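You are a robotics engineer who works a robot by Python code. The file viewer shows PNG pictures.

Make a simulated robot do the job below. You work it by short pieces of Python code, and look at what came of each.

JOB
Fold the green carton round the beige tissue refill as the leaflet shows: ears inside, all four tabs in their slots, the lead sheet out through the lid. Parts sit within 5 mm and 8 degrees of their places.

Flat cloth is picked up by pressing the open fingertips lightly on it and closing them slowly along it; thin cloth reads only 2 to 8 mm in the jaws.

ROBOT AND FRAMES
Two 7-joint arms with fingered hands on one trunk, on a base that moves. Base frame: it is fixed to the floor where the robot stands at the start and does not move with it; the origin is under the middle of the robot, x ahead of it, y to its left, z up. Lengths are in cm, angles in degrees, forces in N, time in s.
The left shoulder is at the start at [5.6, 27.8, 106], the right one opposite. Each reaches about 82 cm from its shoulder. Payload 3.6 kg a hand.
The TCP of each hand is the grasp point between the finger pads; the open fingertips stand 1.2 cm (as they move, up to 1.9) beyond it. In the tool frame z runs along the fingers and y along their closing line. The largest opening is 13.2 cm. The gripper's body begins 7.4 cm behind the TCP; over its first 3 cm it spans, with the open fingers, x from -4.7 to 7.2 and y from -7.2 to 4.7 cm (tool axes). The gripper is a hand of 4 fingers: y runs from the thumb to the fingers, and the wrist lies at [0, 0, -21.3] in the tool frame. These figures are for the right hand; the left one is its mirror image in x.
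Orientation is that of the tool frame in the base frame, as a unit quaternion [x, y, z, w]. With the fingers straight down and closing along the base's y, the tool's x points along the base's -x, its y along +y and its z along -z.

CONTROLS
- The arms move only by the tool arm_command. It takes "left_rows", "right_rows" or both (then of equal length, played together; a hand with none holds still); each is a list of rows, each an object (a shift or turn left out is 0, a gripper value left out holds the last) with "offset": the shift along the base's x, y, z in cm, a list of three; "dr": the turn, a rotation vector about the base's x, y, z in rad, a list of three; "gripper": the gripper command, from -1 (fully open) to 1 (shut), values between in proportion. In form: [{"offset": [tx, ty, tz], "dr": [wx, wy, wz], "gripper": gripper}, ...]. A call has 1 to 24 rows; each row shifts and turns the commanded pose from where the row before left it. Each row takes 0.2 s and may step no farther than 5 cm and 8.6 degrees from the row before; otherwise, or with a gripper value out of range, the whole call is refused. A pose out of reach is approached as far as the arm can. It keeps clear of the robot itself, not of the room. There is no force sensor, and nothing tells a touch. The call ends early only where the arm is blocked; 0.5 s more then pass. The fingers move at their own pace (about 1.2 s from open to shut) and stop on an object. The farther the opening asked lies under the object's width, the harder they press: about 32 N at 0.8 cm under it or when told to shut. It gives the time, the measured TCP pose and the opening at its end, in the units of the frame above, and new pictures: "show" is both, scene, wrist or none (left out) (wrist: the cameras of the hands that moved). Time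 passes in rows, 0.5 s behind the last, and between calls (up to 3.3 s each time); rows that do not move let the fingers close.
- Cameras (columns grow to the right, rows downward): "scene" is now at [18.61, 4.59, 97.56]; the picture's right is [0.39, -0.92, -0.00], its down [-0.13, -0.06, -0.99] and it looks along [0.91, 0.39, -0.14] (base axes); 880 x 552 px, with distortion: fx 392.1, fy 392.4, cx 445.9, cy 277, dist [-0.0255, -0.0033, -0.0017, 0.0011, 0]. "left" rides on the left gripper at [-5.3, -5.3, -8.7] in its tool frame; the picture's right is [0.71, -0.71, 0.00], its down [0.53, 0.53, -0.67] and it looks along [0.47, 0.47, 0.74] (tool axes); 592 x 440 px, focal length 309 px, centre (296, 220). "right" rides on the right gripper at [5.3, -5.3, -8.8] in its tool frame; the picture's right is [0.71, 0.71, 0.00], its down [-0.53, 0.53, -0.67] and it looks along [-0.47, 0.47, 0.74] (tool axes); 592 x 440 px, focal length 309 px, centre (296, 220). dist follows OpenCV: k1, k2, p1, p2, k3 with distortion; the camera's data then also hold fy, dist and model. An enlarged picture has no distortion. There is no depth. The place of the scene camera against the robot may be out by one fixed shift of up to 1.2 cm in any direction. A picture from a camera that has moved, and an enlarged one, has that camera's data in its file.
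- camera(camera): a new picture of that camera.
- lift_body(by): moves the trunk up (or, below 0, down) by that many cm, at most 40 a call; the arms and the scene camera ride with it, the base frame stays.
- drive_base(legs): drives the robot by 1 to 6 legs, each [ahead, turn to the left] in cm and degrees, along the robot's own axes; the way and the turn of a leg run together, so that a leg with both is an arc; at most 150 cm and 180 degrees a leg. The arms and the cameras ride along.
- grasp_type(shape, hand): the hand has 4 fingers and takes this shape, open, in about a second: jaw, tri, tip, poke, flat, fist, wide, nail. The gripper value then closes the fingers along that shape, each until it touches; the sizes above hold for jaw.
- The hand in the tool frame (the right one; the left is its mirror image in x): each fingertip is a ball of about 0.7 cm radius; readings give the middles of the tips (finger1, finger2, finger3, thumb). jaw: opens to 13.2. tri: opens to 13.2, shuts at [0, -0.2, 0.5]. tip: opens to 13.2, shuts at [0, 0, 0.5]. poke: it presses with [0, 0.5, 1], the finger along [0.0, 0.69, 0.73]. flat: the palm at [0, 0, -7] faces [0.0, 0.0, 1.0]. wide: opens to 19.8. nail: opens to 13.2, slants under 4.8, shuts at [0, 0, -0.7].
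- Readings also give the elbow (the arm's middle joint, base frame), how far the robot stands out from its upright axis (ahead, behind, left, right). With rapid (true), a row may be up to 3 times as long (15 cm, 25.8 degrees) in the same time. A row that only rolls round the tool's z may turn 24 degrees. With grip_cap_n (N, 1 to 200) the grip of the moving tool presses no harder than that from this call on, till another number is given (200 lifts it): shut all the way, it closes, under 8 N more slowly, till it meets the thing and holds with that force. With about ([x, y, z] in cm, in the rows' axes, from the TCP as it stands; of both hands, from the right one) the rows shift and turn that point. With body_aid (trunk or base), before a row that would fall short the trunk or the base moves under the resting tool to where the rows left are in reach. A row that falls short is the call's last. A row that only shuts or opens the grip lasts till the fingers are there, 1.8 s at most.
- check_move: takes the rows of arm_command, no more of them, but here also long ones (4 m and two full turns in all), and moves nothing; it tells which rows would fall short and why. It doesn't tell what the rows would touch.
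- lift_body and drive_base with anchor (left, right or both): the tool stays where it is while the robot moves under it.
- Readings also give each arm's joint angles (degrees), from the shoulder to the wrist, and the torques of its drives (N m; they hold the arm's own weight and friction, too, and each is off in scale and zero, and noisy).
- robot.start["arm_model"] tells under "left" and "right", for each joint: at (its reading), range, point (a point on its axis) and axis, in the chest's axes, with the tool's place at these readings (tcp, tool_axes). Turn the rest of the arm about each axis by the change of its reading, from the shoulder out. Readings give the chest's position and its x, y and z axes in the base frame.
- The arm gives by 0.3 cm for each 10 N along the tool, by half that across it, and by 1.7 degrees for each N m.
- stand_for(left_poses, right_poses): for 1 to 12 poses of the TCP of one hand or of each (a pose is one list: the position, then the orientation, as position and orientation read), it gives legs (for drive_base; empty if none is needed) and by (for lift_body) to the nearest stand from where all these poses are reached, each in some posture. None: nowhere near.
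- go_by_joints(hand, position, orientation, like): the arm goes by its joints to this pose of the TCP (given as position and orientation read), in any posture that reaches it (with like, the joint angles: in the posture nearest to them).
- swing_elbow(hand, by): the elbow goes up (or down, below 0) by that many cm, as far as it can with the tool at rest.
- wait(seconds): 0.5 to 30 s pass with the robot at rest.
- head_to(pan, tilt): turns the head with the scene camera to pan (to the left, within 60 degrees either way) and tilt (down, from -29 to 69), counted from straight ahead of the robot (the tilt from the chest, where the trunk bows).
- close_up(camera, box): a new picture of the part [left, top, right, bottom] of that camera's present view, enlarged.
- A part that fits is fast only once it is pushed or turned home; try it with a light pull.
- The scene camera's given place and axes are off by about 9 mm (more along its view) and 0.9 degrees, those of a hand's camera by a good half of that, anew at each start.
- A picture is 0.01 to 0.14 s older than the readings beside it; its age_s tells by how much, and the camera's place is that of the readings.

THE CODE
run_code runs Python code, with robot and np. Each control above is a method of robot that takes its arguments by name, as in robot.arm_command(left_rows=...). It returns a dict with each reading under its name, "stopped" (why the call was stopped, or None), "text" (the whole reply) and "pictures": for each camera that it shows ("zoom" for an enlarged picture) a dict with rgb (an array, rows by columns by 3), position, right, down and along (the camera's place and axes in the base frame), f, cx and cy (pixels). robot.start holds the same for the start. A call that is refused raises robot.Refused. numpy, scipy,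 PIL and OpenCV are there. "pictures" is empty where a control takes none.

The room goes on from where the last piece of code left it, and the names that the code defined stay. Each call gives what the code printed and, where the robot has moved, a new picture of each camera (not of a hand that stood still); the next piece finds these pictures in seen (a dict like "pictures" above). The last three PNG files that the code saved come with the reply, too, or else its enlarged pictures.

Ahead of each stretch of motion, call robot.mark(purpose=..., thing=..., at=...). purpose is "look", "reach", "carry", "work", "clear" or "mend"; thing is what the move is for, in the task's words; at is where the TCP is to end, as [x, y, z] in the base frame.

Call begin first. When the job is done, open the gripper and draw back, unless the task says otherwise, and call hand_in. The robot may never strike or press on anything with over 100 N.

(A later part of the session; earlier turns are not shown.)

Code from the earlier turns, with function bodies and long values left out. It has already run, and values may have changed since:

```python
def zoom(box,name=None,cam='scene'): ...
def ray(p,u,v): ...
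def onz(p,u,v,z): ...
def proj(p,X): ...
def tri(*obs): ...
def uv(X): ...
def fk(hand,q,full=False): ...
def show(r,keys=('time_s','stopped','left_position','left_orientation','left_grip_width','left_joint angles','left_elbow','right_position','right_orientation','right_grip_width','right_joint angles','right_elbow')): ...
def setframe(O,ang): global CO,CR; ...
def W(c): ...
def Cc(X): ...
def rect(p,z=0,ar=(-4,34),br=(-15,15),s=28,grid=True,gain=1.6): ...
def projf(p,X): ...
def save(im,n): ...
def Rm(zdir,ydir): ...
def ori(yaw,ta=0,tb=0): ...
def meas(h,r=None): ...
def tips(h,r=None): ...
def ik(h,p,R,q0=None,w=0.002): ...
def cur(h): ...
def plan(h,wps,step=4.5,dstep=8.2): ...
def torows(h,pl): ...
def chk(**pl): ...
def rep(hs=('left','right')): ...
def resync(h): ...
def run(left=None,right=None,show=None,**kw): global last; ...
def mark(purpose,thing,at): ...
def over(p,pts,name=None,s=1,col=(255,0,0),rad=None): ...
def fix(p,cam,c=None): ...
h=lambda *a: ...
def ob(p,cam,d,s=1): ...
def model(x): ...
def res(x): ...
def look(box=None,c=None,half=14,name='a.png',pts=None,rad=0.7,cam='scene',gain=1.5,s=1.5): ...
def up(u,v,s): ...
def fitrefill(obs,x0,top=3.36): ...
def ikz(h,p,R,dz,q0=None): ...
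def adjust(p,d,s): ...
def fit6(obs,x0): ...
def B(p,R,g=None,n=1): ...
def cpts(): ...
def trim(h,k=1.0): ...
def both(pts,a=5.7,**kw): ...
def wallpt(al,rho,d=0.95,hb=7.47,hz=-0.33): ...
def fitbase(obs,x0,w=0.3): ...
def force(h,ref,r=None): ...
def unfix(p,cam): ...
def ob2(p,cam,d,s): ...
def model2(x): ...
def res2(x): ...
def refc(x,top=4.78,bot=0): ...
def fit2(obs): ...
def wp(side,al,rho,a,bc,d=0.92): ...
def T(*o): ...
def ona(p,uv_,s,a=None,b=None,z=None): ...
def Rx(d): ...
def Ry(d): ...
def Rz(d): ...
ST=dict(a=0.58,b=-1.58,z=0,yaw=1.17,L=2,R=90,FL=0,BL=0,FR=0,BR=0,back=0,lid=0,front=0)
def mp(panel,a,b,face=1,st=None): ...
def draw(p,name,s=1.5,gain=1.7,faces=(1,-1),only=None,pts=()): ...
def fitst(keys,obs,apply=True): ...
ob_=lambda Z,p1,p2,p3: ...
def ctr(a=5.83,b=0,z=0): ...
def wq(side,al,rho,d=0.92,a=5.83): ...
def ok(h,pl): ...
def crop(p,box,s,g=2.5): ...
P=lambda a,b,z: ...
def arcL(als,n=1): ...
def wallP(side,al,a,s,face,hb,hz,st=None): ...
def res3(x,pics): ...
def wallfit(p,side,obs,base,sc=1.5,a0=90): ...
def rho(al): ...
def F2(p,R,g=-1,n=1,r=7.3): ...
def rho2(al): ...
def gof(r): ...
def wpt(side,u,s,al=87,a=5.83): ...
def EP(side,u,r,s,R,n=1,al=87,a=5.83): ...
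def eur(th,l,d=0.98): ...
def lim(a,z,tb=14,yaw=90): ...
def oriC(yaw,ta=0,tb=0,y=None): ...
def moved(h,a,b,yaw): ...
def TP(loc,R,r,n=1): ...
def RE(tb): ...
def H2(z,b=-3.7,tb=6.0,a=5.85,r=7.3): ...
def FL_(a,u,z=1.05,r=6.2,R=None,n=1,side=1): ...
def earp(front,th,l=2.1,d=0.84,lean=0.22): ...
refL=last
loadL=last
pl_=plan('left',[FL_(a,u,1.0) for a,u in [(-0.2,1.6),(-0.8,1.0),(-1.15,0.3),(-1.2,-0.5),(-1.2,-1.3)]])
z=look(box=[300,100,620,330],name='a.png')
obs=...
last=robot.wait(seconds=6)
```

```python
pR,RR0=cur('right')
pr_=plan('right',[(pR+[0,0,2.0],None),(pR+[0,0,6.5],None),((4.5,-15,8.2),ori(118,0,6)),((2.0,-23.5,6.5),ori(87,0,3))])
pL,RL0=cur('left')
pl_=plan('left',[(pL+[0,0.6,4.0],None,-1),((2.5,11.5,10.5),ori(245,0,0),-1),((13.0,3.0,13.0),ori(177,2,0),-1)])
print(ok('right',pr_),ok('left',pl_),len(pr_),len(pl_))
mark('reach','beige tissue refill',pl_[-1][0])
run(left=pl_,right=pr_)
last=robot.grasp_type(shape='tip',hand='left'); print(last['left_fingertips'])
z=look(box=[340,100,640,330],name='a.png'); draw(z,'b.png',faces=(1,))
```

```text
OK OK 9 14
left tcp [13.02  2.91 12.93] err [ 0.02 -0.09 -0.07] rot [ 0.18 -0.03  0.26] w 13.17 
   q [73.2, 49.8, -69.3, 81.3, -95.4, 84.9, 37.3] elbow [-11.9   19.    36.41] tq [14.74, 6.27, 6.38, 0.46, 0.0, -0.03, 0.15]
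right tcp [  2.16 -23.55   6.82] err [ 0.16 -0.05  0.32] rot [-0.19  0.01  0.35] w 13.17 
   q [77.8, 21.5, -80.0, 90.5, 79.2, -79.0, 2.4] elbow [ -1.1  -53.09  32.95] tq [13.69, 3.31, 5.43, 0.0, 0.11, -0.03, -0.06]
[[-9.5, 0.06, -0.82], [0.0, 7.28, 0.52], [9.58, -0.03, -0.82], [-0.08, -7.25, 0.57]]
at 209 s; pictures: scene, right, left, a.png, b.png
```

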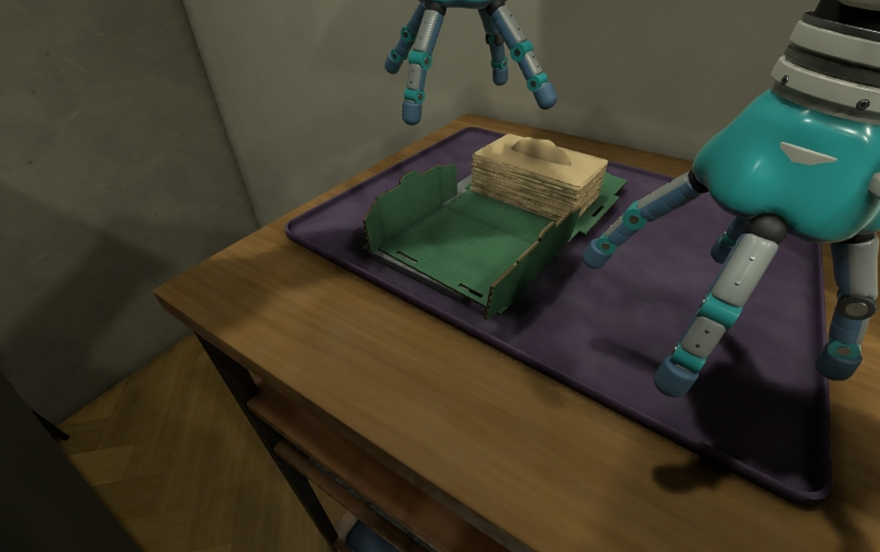

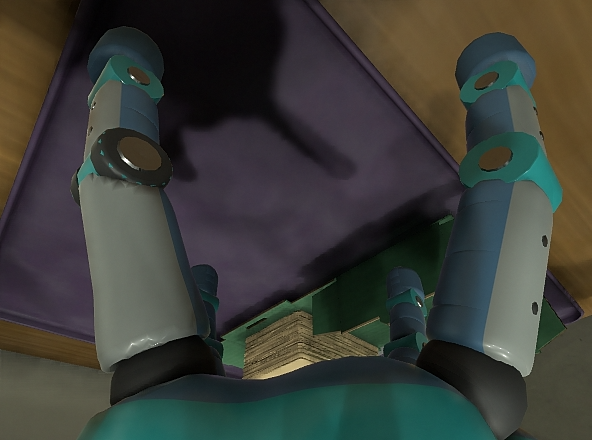

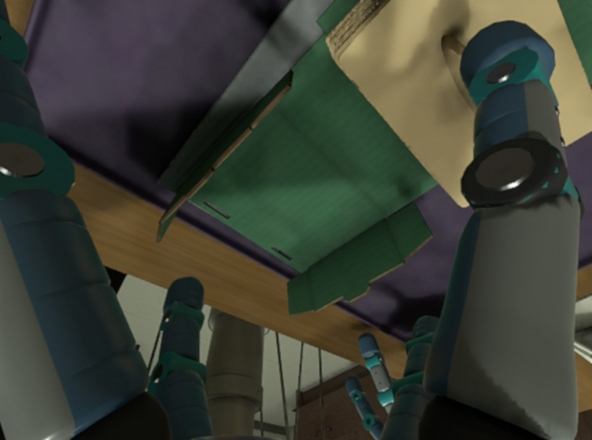

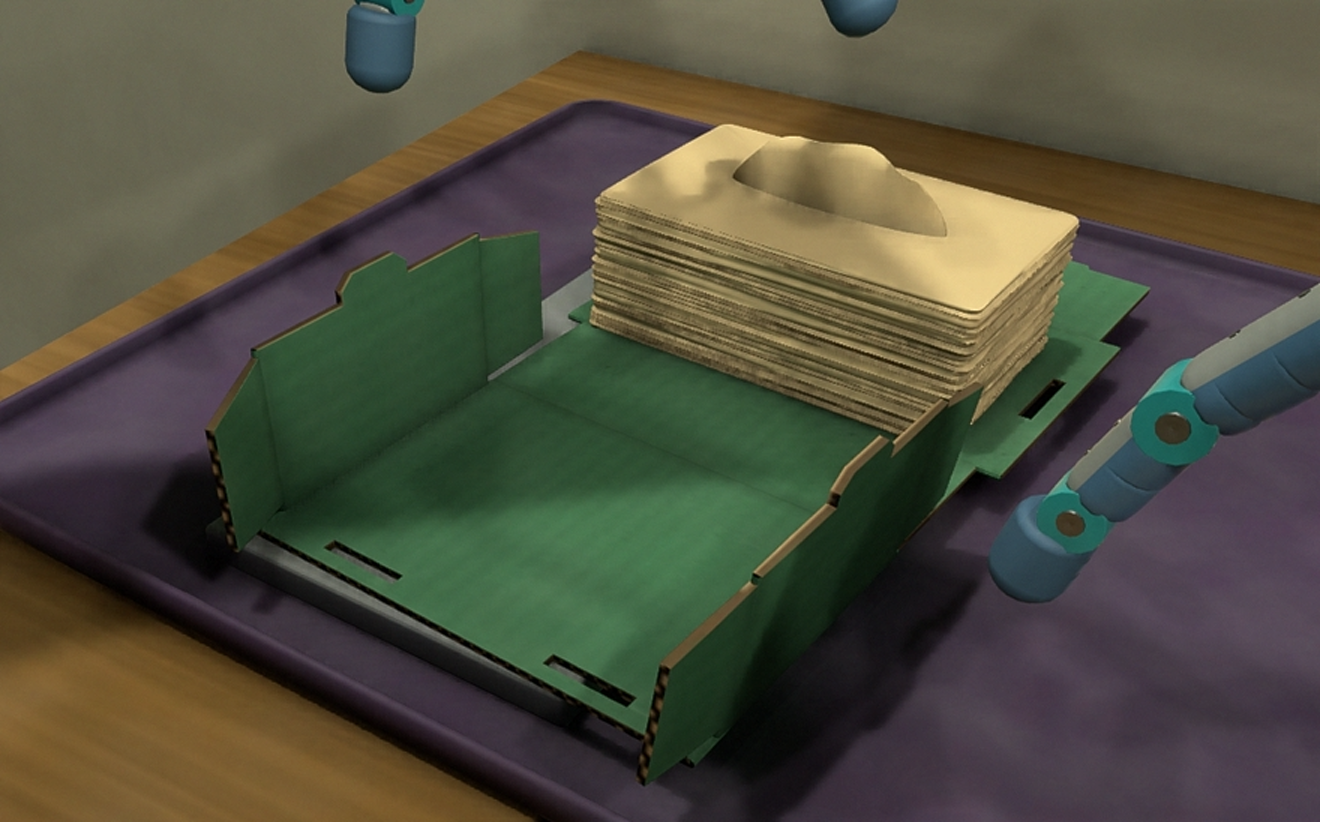

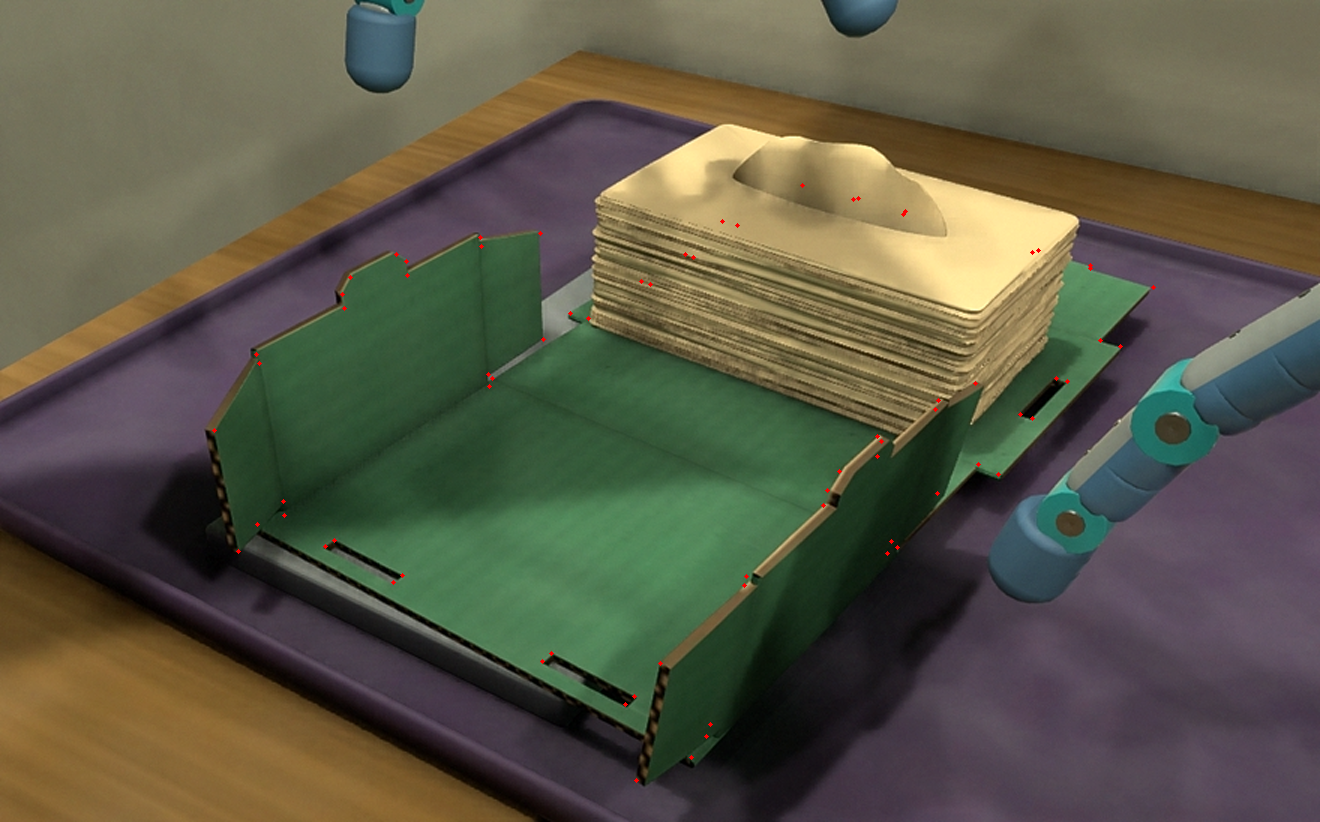

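```python
trim('right')
zr=look(box=[455,115,625,240],name='a.png',gain=1.3)
pl=look(box=[260,0,592,246],cam='left',name='c.png',gain=1.6)
```

```text
at 209 s; pictures: a.png, c.png
```

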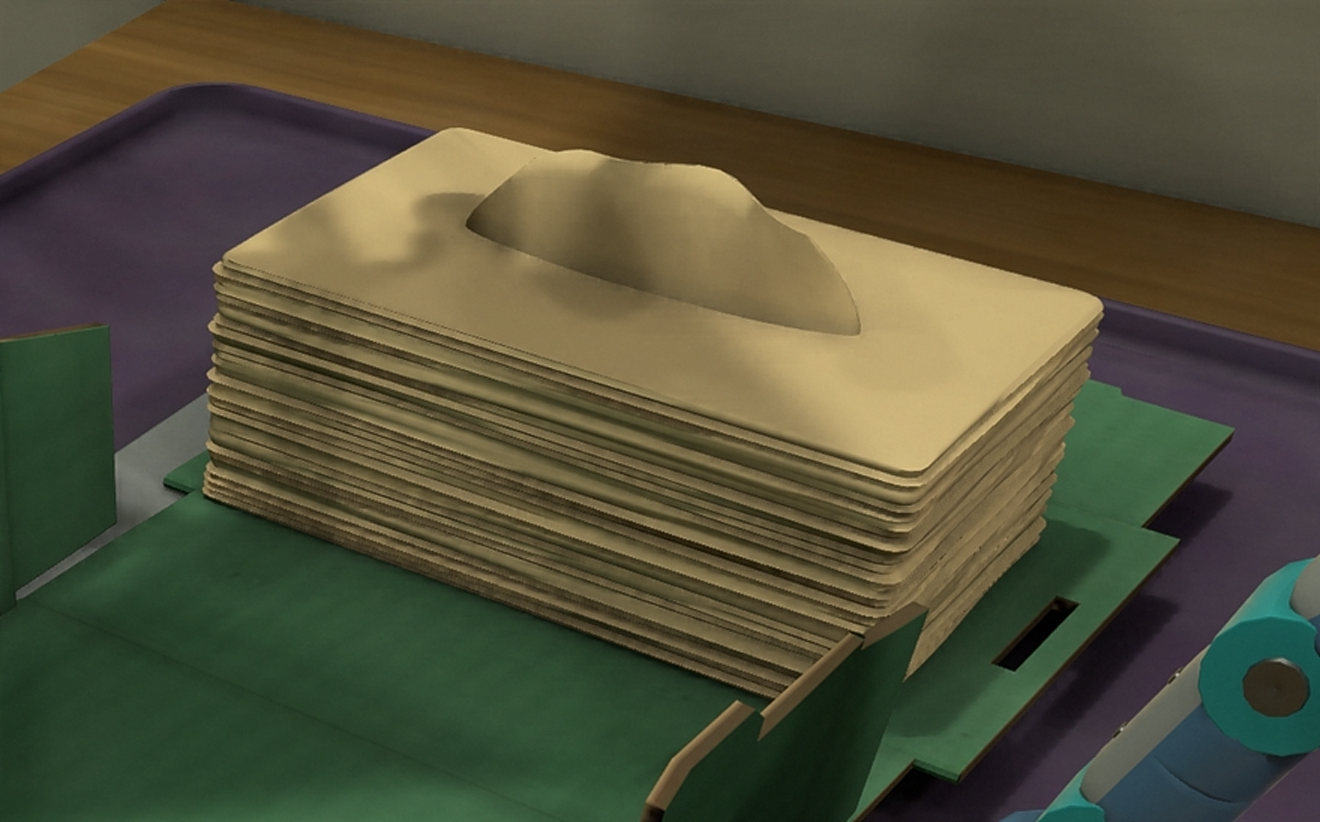

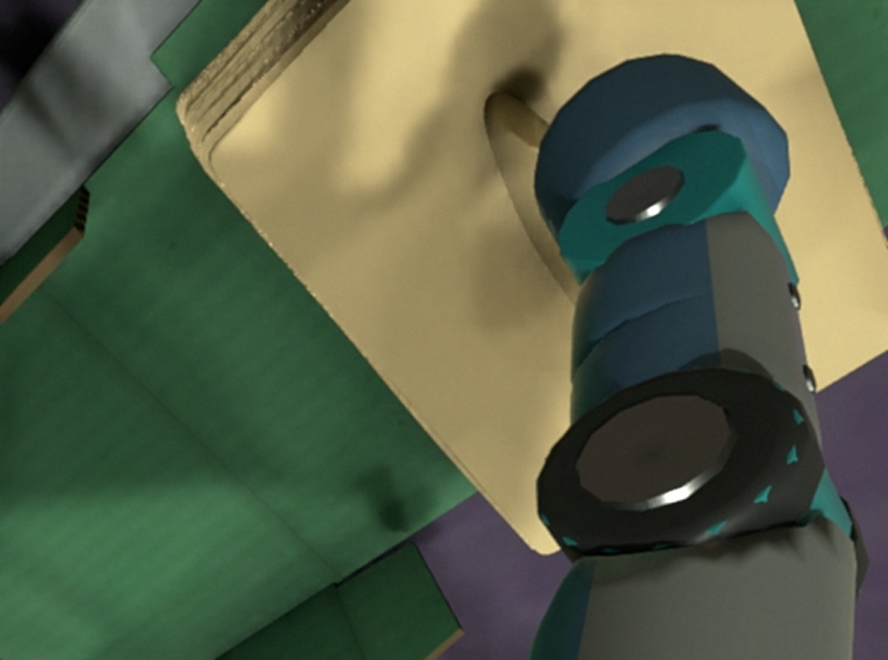

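```python
obs=[(zr,'r1',up(216,260,1.5)),(zr,'r2',up(455,122,1.5)),(zr,'r3',up(1112,299,1.5)),(zr,'r4',up(916,479,1.5)),(zr,'r1b',up(198,494,1.5)),(pl,'r1',up(203,158,1.5)),(pl,'r4',up(541,562,1.5))]
x=fit6(obs,np.array([20.8,-3.5,0,0,0,-4,4.3,6.85,4.78])); print(x.round(2))
RX=x.copy()
for ta in (0,2,3,4,5):
    R=ori(180+x[5],ta,0); c=np.array([x[0],x[1],4.2])-0.5*R[:,2]
    print(ta,ok('left',plan('left',[(c+[0,0,5],R),(c,R)])))
```

```text
[-3.88 -0.41 -0.46  0.53  1.04  0.11 -1.35  0.36  1.12  0.05  2.89  1.06
  1.25 -0.32]
[20.9  -3.39  0.01 -0.12 -0.37 -2.82  4.34  6.92  4.83]
0 OK
2 OK
3 OK
4 OK
5 OK
at 209 s; pictures: scene
```

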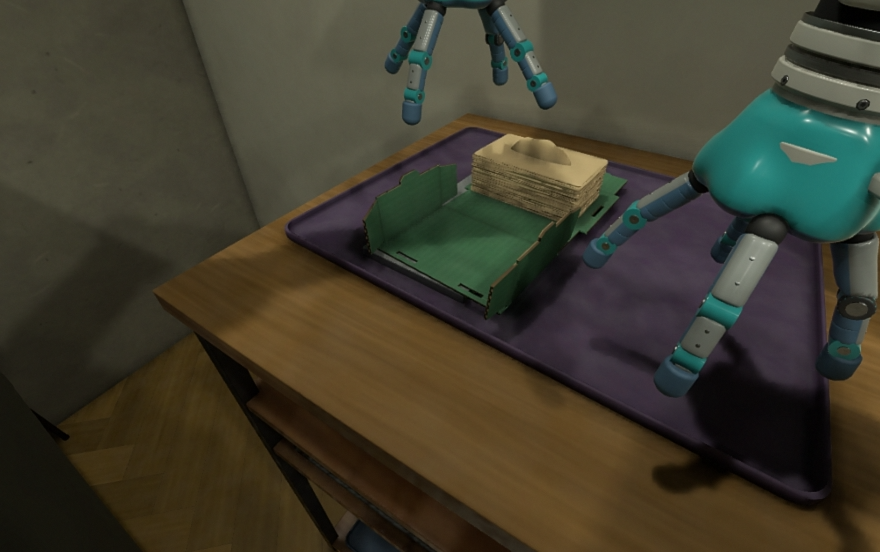

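```python
RG=ori(180+RX[5],1.0,0); cg=np.array([RX[0],RX[1],4.25])-0.5*RG[:,2]
def gw(w): return 1-2*w/13.2
pl_=plan('left',[(cg+[-1.5,1.0,5.6],RG,gw(11.5)),(cg+[0,0,3.0],RG,gw(11.0)),(cg+[0,0,0.8],RG,gw(11.0)),(cg,RG,gw(11.0))])
print(ok('left',pl_),len(pl_))
mark('reach','beige tissue refill',cg)
run(left=pl_,grip_cap_n=12)
print(tips('left'))
zr=look(box=[420,70,660,260],name='a.png',gain=1.3,pts=W(tips('left')))
```

```text
OK 5
left tcp [20.8  -3.38  4.68] err [-0.09  0.01 -0.07] rot [-0.21  0.04  0.08] w 10.85 
   q [75.6, 20.7, -72.5, 35.4, -97.1, 77.9, 20.3] elbow [-6.71  4.89 31.93] tq [17.14, 5.42, 3.56, 0.61, -0.03, -0.06, 0.18]
[[ 21.18   6.11   5.47]
 [ 14.9   -3.15   3.99]
 [ 20.41 -12.79   5.48]
 [ 26.79  -3.66   4.22]]
at 210 s; pictures: scene, left, a.png
```

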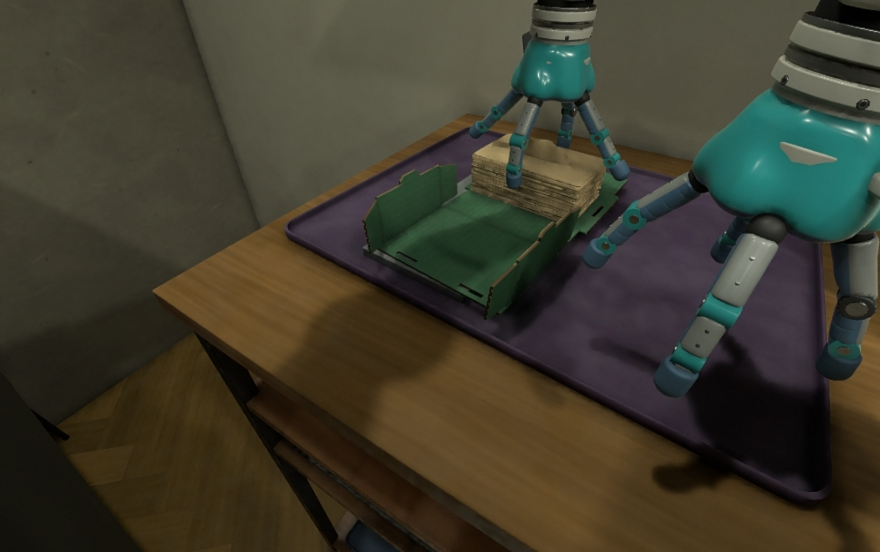

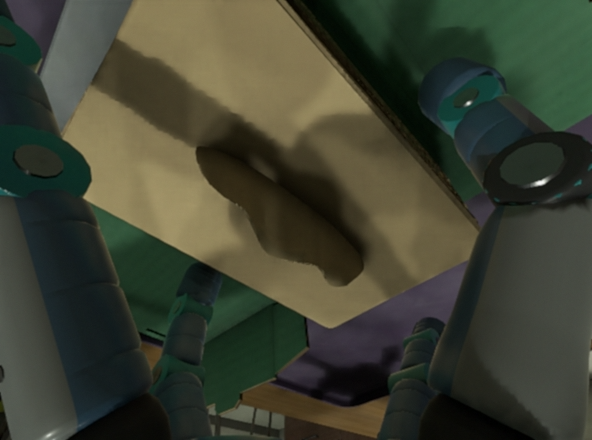

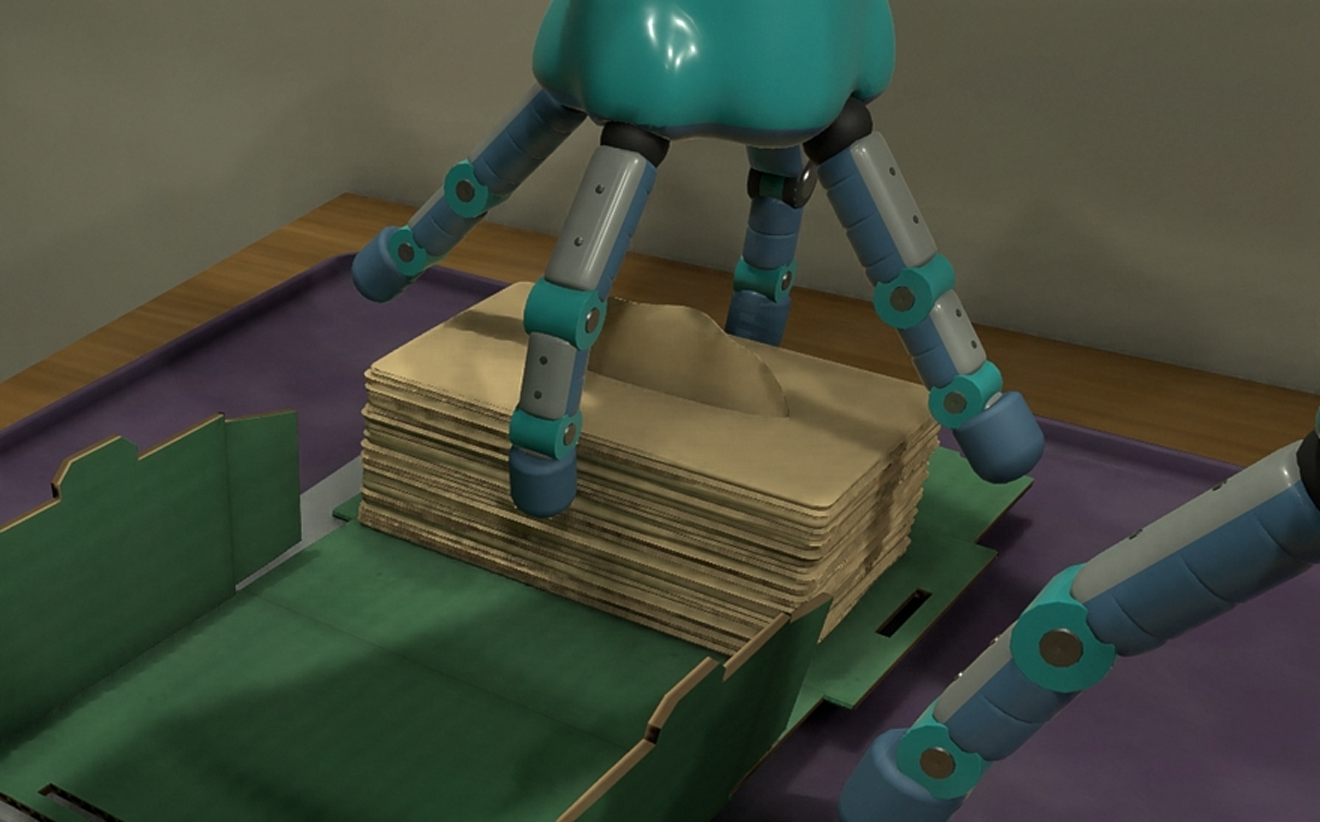

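```python
cg2=cg+[0.05,0,0.2]
pl_=plan('left',[(cg2,RG,gw(9.0)),(cg2,RG,gw(7.8)),(cg2,RG,gw(7.8),3)])
run(left=pl_,grip_cap_n=12)
print(last['left_fingertips']); print(tips('left'))
```

```text
left tcp [20.92 -3.48  5.04] err [-0.02 -0.09  0.09] rot [-0.17 -0.11  0.18] w 8.09 
   q [75.8, 20.9, -72.4, 35.9, -97.0, 78.1, 20.6] elbow [-6.79  4.77 32.09] tq [17.58, 4.88, 3.81, 0.17, 0.09, 0.13, 0.12]
[[-8.33, 0.02, 0.06], [-0.03, 4.51, 0.44], [8.32, -0.03, 0.06], [-0.02, -4.99, 0.53]]
[[ 21.29   4.84   4.96]
 [ 16.42  -3.24   4.51]
 [ 20.57 -11.79   5.  ]
 [ 25.91  -3.69   4.61]]
at 212 s; pictures: scene, left
```

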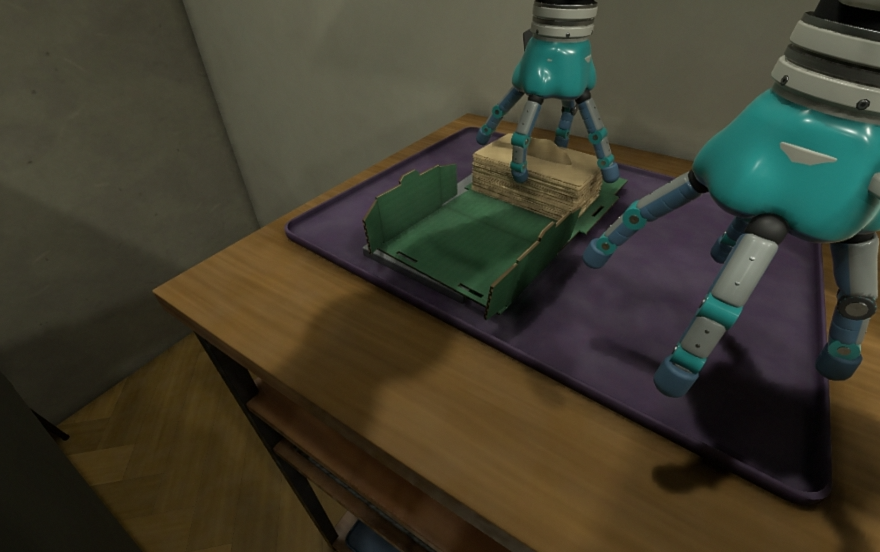

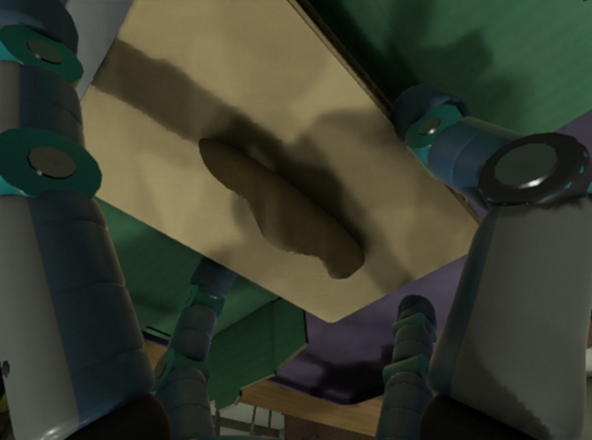

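```python
run(left=plan('left',[(None,None,None,3)]),grip_cap_n=4)
print(last['left_fingertips']); print(tips('left'))
```

```text
left tcp [20.91 -3.49  5.05] err [-0.02 -0.1   0.1 ] rot [-0.11 -0.02  0.18] w 8.7 
   q [75.8, 20.9, -72.4, 35.8, -97.0, 78.2, 20.6] elbow [-6.67  4.79 32.03] tq [17.7, 4.78, 3.76, -0.15, -0.02, -0.02, 0.14]
[[-8.01, 0.0, 0.13], [-0.03, 4.51, 0.44], [7.78, 0.0, 0.28], [0.02, -5.07, 0.49]]
[[ 21.29   4.51   4.91]
 [ 16.42  -3.25   4.53]
 [ 20.56 -11.26   4.78]
 [ 25.99  -3.75   4.65]]
at 213 s; pictures: scene, left
```

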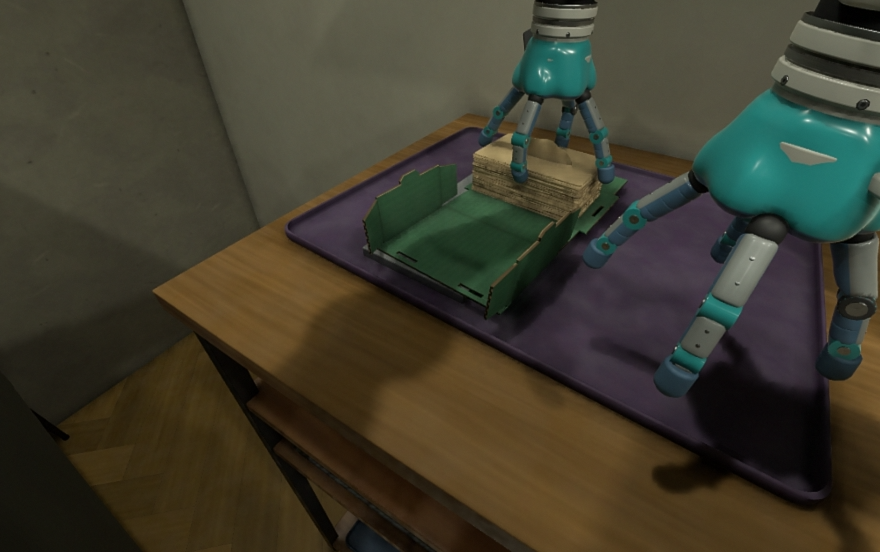

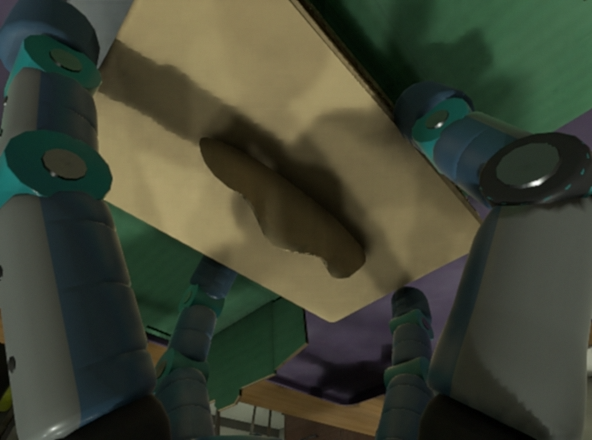

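```python
RG4=ori(180+RX[5]+45,1.0,0)
pl_=plan('left',[(None,None,-1),(None,None,-1,2),(cg2+[0,0,2.3],RG,-1),(cg2+[0,0,2.6],RG4,-1)])
pl_=[(p,R,-1.0) for p,R,g in pl_]
print(ok('left',pl_),len(pl_))
mark('mend','beige tissue refill',pl_[-1][0])
run(left=pl_,grip_cap_n=10)
last=robot.grasp_type(shape='jaw',hand='left'); print(last['left_fingertips']); print(tips('left'))
zr=look(box=[455,115,625,240],name='a.png',gain=1.3)
pl=look(box=[0,0,592,440],cam='left',name='c.png',gain=1.6)
```

```text
OK 10
left tcp [20.73 -3.34  7.51] err [-0.2   0.05 -0.04] rot [0.17 0.04 0.03] w 13.17 
   q [77.3, 23.6, -71.6, 40.5, -97.2, 80.9, 67.8] elbow [-6.56  6.32 33.32] tq [17.35, 4.52, 4.16, 0.08, 0.06, 0.09, 0.17]
[[-7.33, -0.02, 0.51], [0.03, 7.35, 0.53], [7.39, 0.03, 0.53], [0.01, -7.27, 0.57]]
[[15.85  2.1   6.94]
 [15.31 -8.3   6.86]
 [25.67 -8.87  7.04]
 [26.15  1.5   7.06]]
at 217 s; pictures: scene, left, a.png, c.png
```

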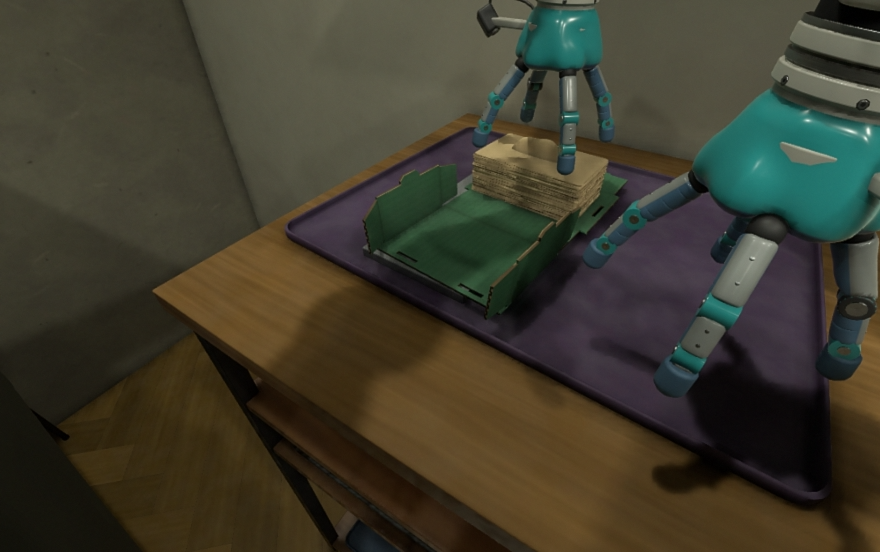

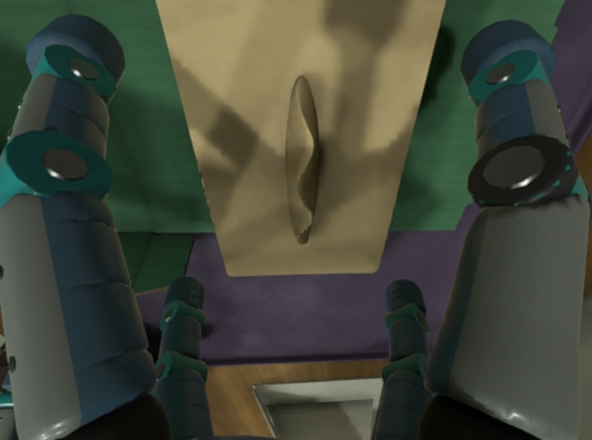

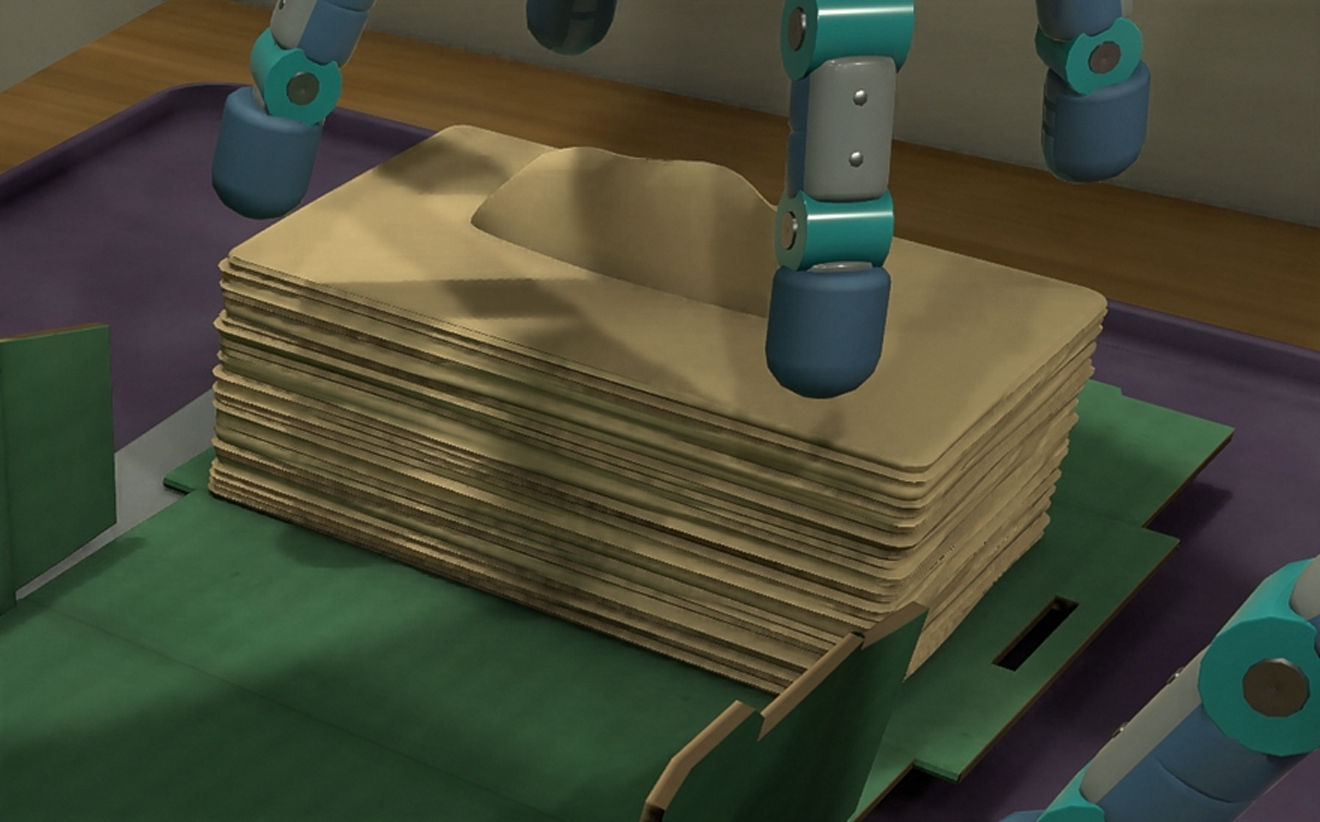

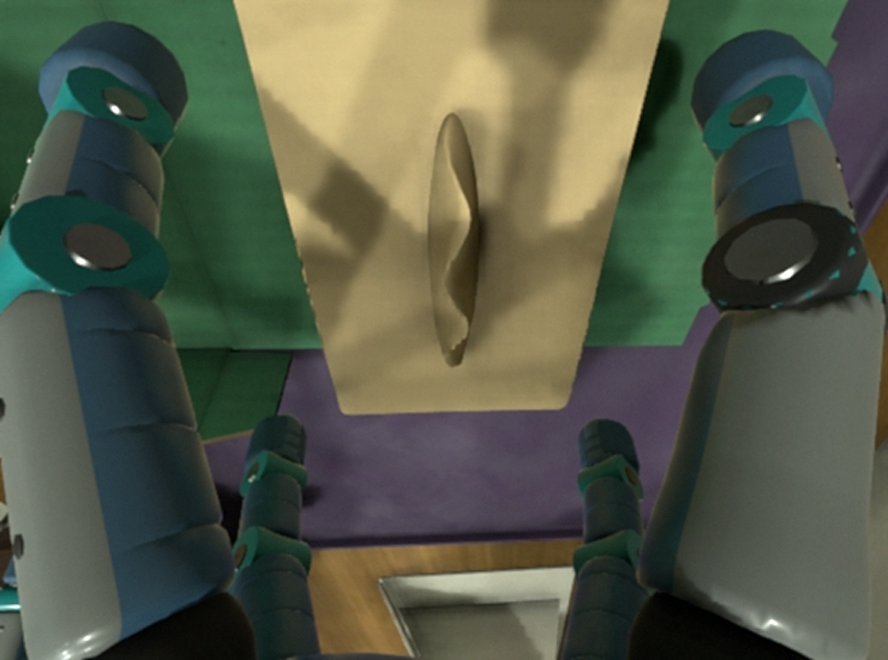

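```python
c4=np.array([21.2,-3.43,4.1])-0.5*RG4[:,2]
pl_=plan('left',[(c4+[0,0,1.8],RG4),(c4+[0,0,0.8],RG4),(c4,RG4)])
print(ok('left',pl_))
mark('reach','beige tissue refill',c4)
run(left=pl_)
print(tips('left'),last['left_fingertips'])
pl=look(box=[0,0,592,440],cam='left',name='c.png',gain=1.6)
```

```text
OK
left tcp [21.02 -3.45  4.43] err [-0.17 -0.02 -0.17] rot [ 0.29  0.02 -0.13] w 13.13 
   q [75.9, 19.3, -72.2, 32.8, -97.5, 78.0, 63.9] elbow [-6.58  4.13 32.11] tq [16.76, 4.67, 3.36, 0.38, 0.0, -0.11, 0.06]
[[16.13  2.01  3.86]
 [15.59 -8.39  3.78]
 [25.94 -8.93  3.97]
 [26.43  1.41  3.98]] [[-7.33, -0.02, 0.51], [0.03, 7.35, 0.53], [7.36, 0.02, 0.52], [0.01, -7.27, 0.57]]
at 218 s; pictures: scene, left, c.png
```

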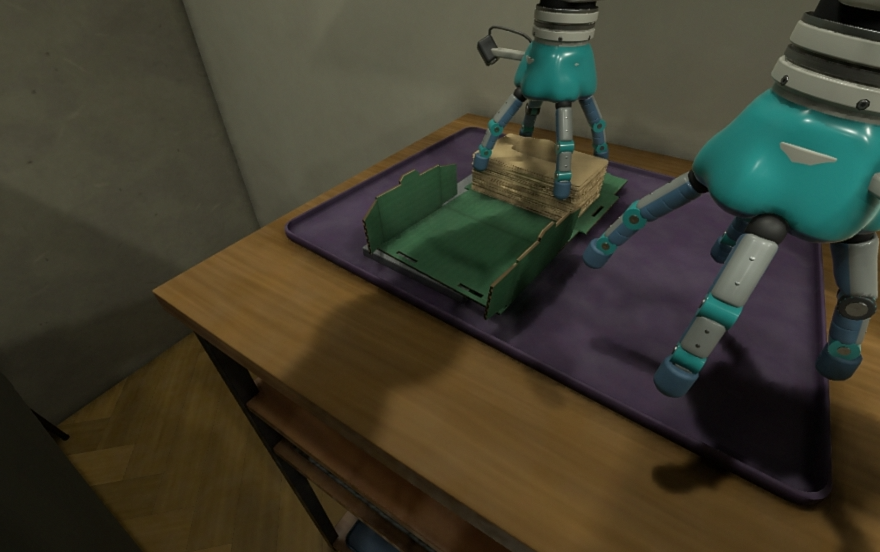

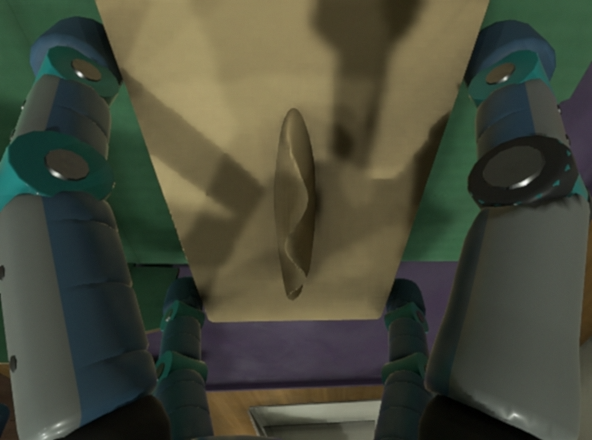

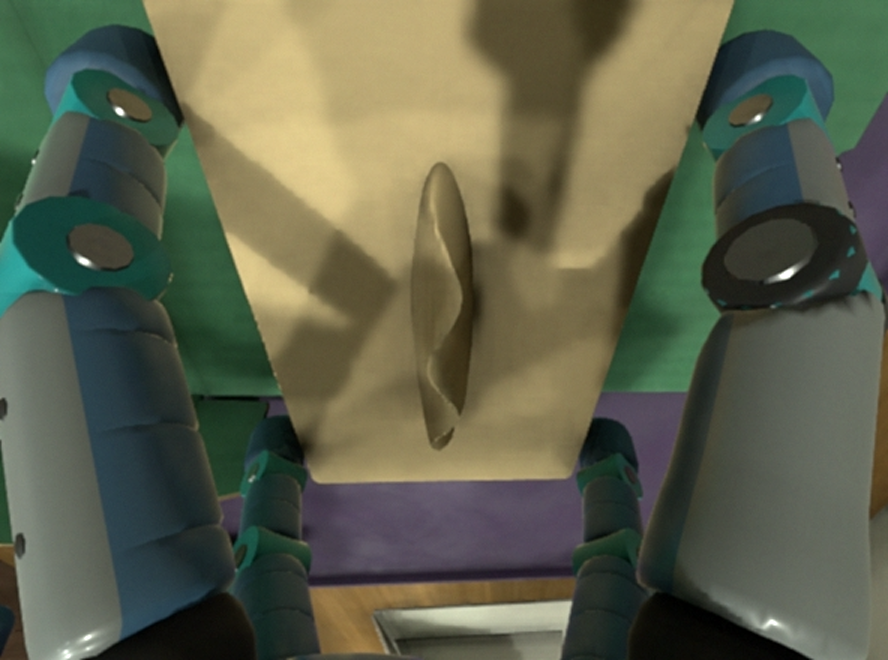

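```python
run(left=plan('left',[(None,None,gw(11.3)),(None,None,gw(11.3),3)]),grip_cap_n=10)
print(last['left_fingertips'])
RP=ori(180+ST['yaw']+45,1.0,0); tgt=ctr(5.85,0,0)+[0.1,0,c4[2]]
pl_=plan('left',[(c4+[0,0,1.0],None),(c4+[-0.8,-0.3,3.0],RP),(ctr(15,0,c4[2]+5.0),RP),(ctr(9.5,0,c4[2]+5.0),RP),(tgt+[0.6,0,3.5],RP),(tgt+[0,0,1.2],RP)])
print(ok('left',pl_),len(pl_))
mark('carry','beige tissue refill',tgt)
run(left=pl_)
print(last['left_fingertips'])
z=look(box=[340,110,600,330],name='a.png',gain=1.4); draw(z,'b.png',faces=(1,),only=['base','L','R','FL','FR','BL','BR'])
pl=look(box=[0,0,592,440],cam='left',name='c.png',gain=1.6)
```

```text
left tcp [21.02 -3.44  4.46] err [-0.17 -0.01 -0.14] rot [ 0.36 -0.23 -0.13] w 12.71 
   q [75.9, 19.4, -72.2, 33.0, -97.6, 77.9, 64.0] elbow [-6.58  4.13 32.11] tq [16.96, 5.44, 3.44, 0.29, 0.01, -0.02, 0.1]
[[-6.92, -0.01, 0.49], [0.06, 6.83, 0.62], [6.89, -0.06, 0.59], [-0.09, -6.92, 0.62]]
OK 8
left tcp [ 5.85 -3.    5.73] err [-0.28  0.01 -0.07] rot [ 0.01  0.42 -0.09] w 12.71 
   q [66.4, 47.3, -73.6, 96.6, -102.8, 80.3, 98.4] elbow [-12.26  19.1   32.5 ] tq [14.88, 4.9, 6.36, 0.69, 0.12, 0.13, 0.04]
[[-6.92, -0.01, 0.49], [0.06, 6.83, 0.62], [6.89, -0.06, 0.59], [-0.09, -6.92, 0.62]]
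at 222 s; pictures: scene, left, a.png, b.png, c.png
```

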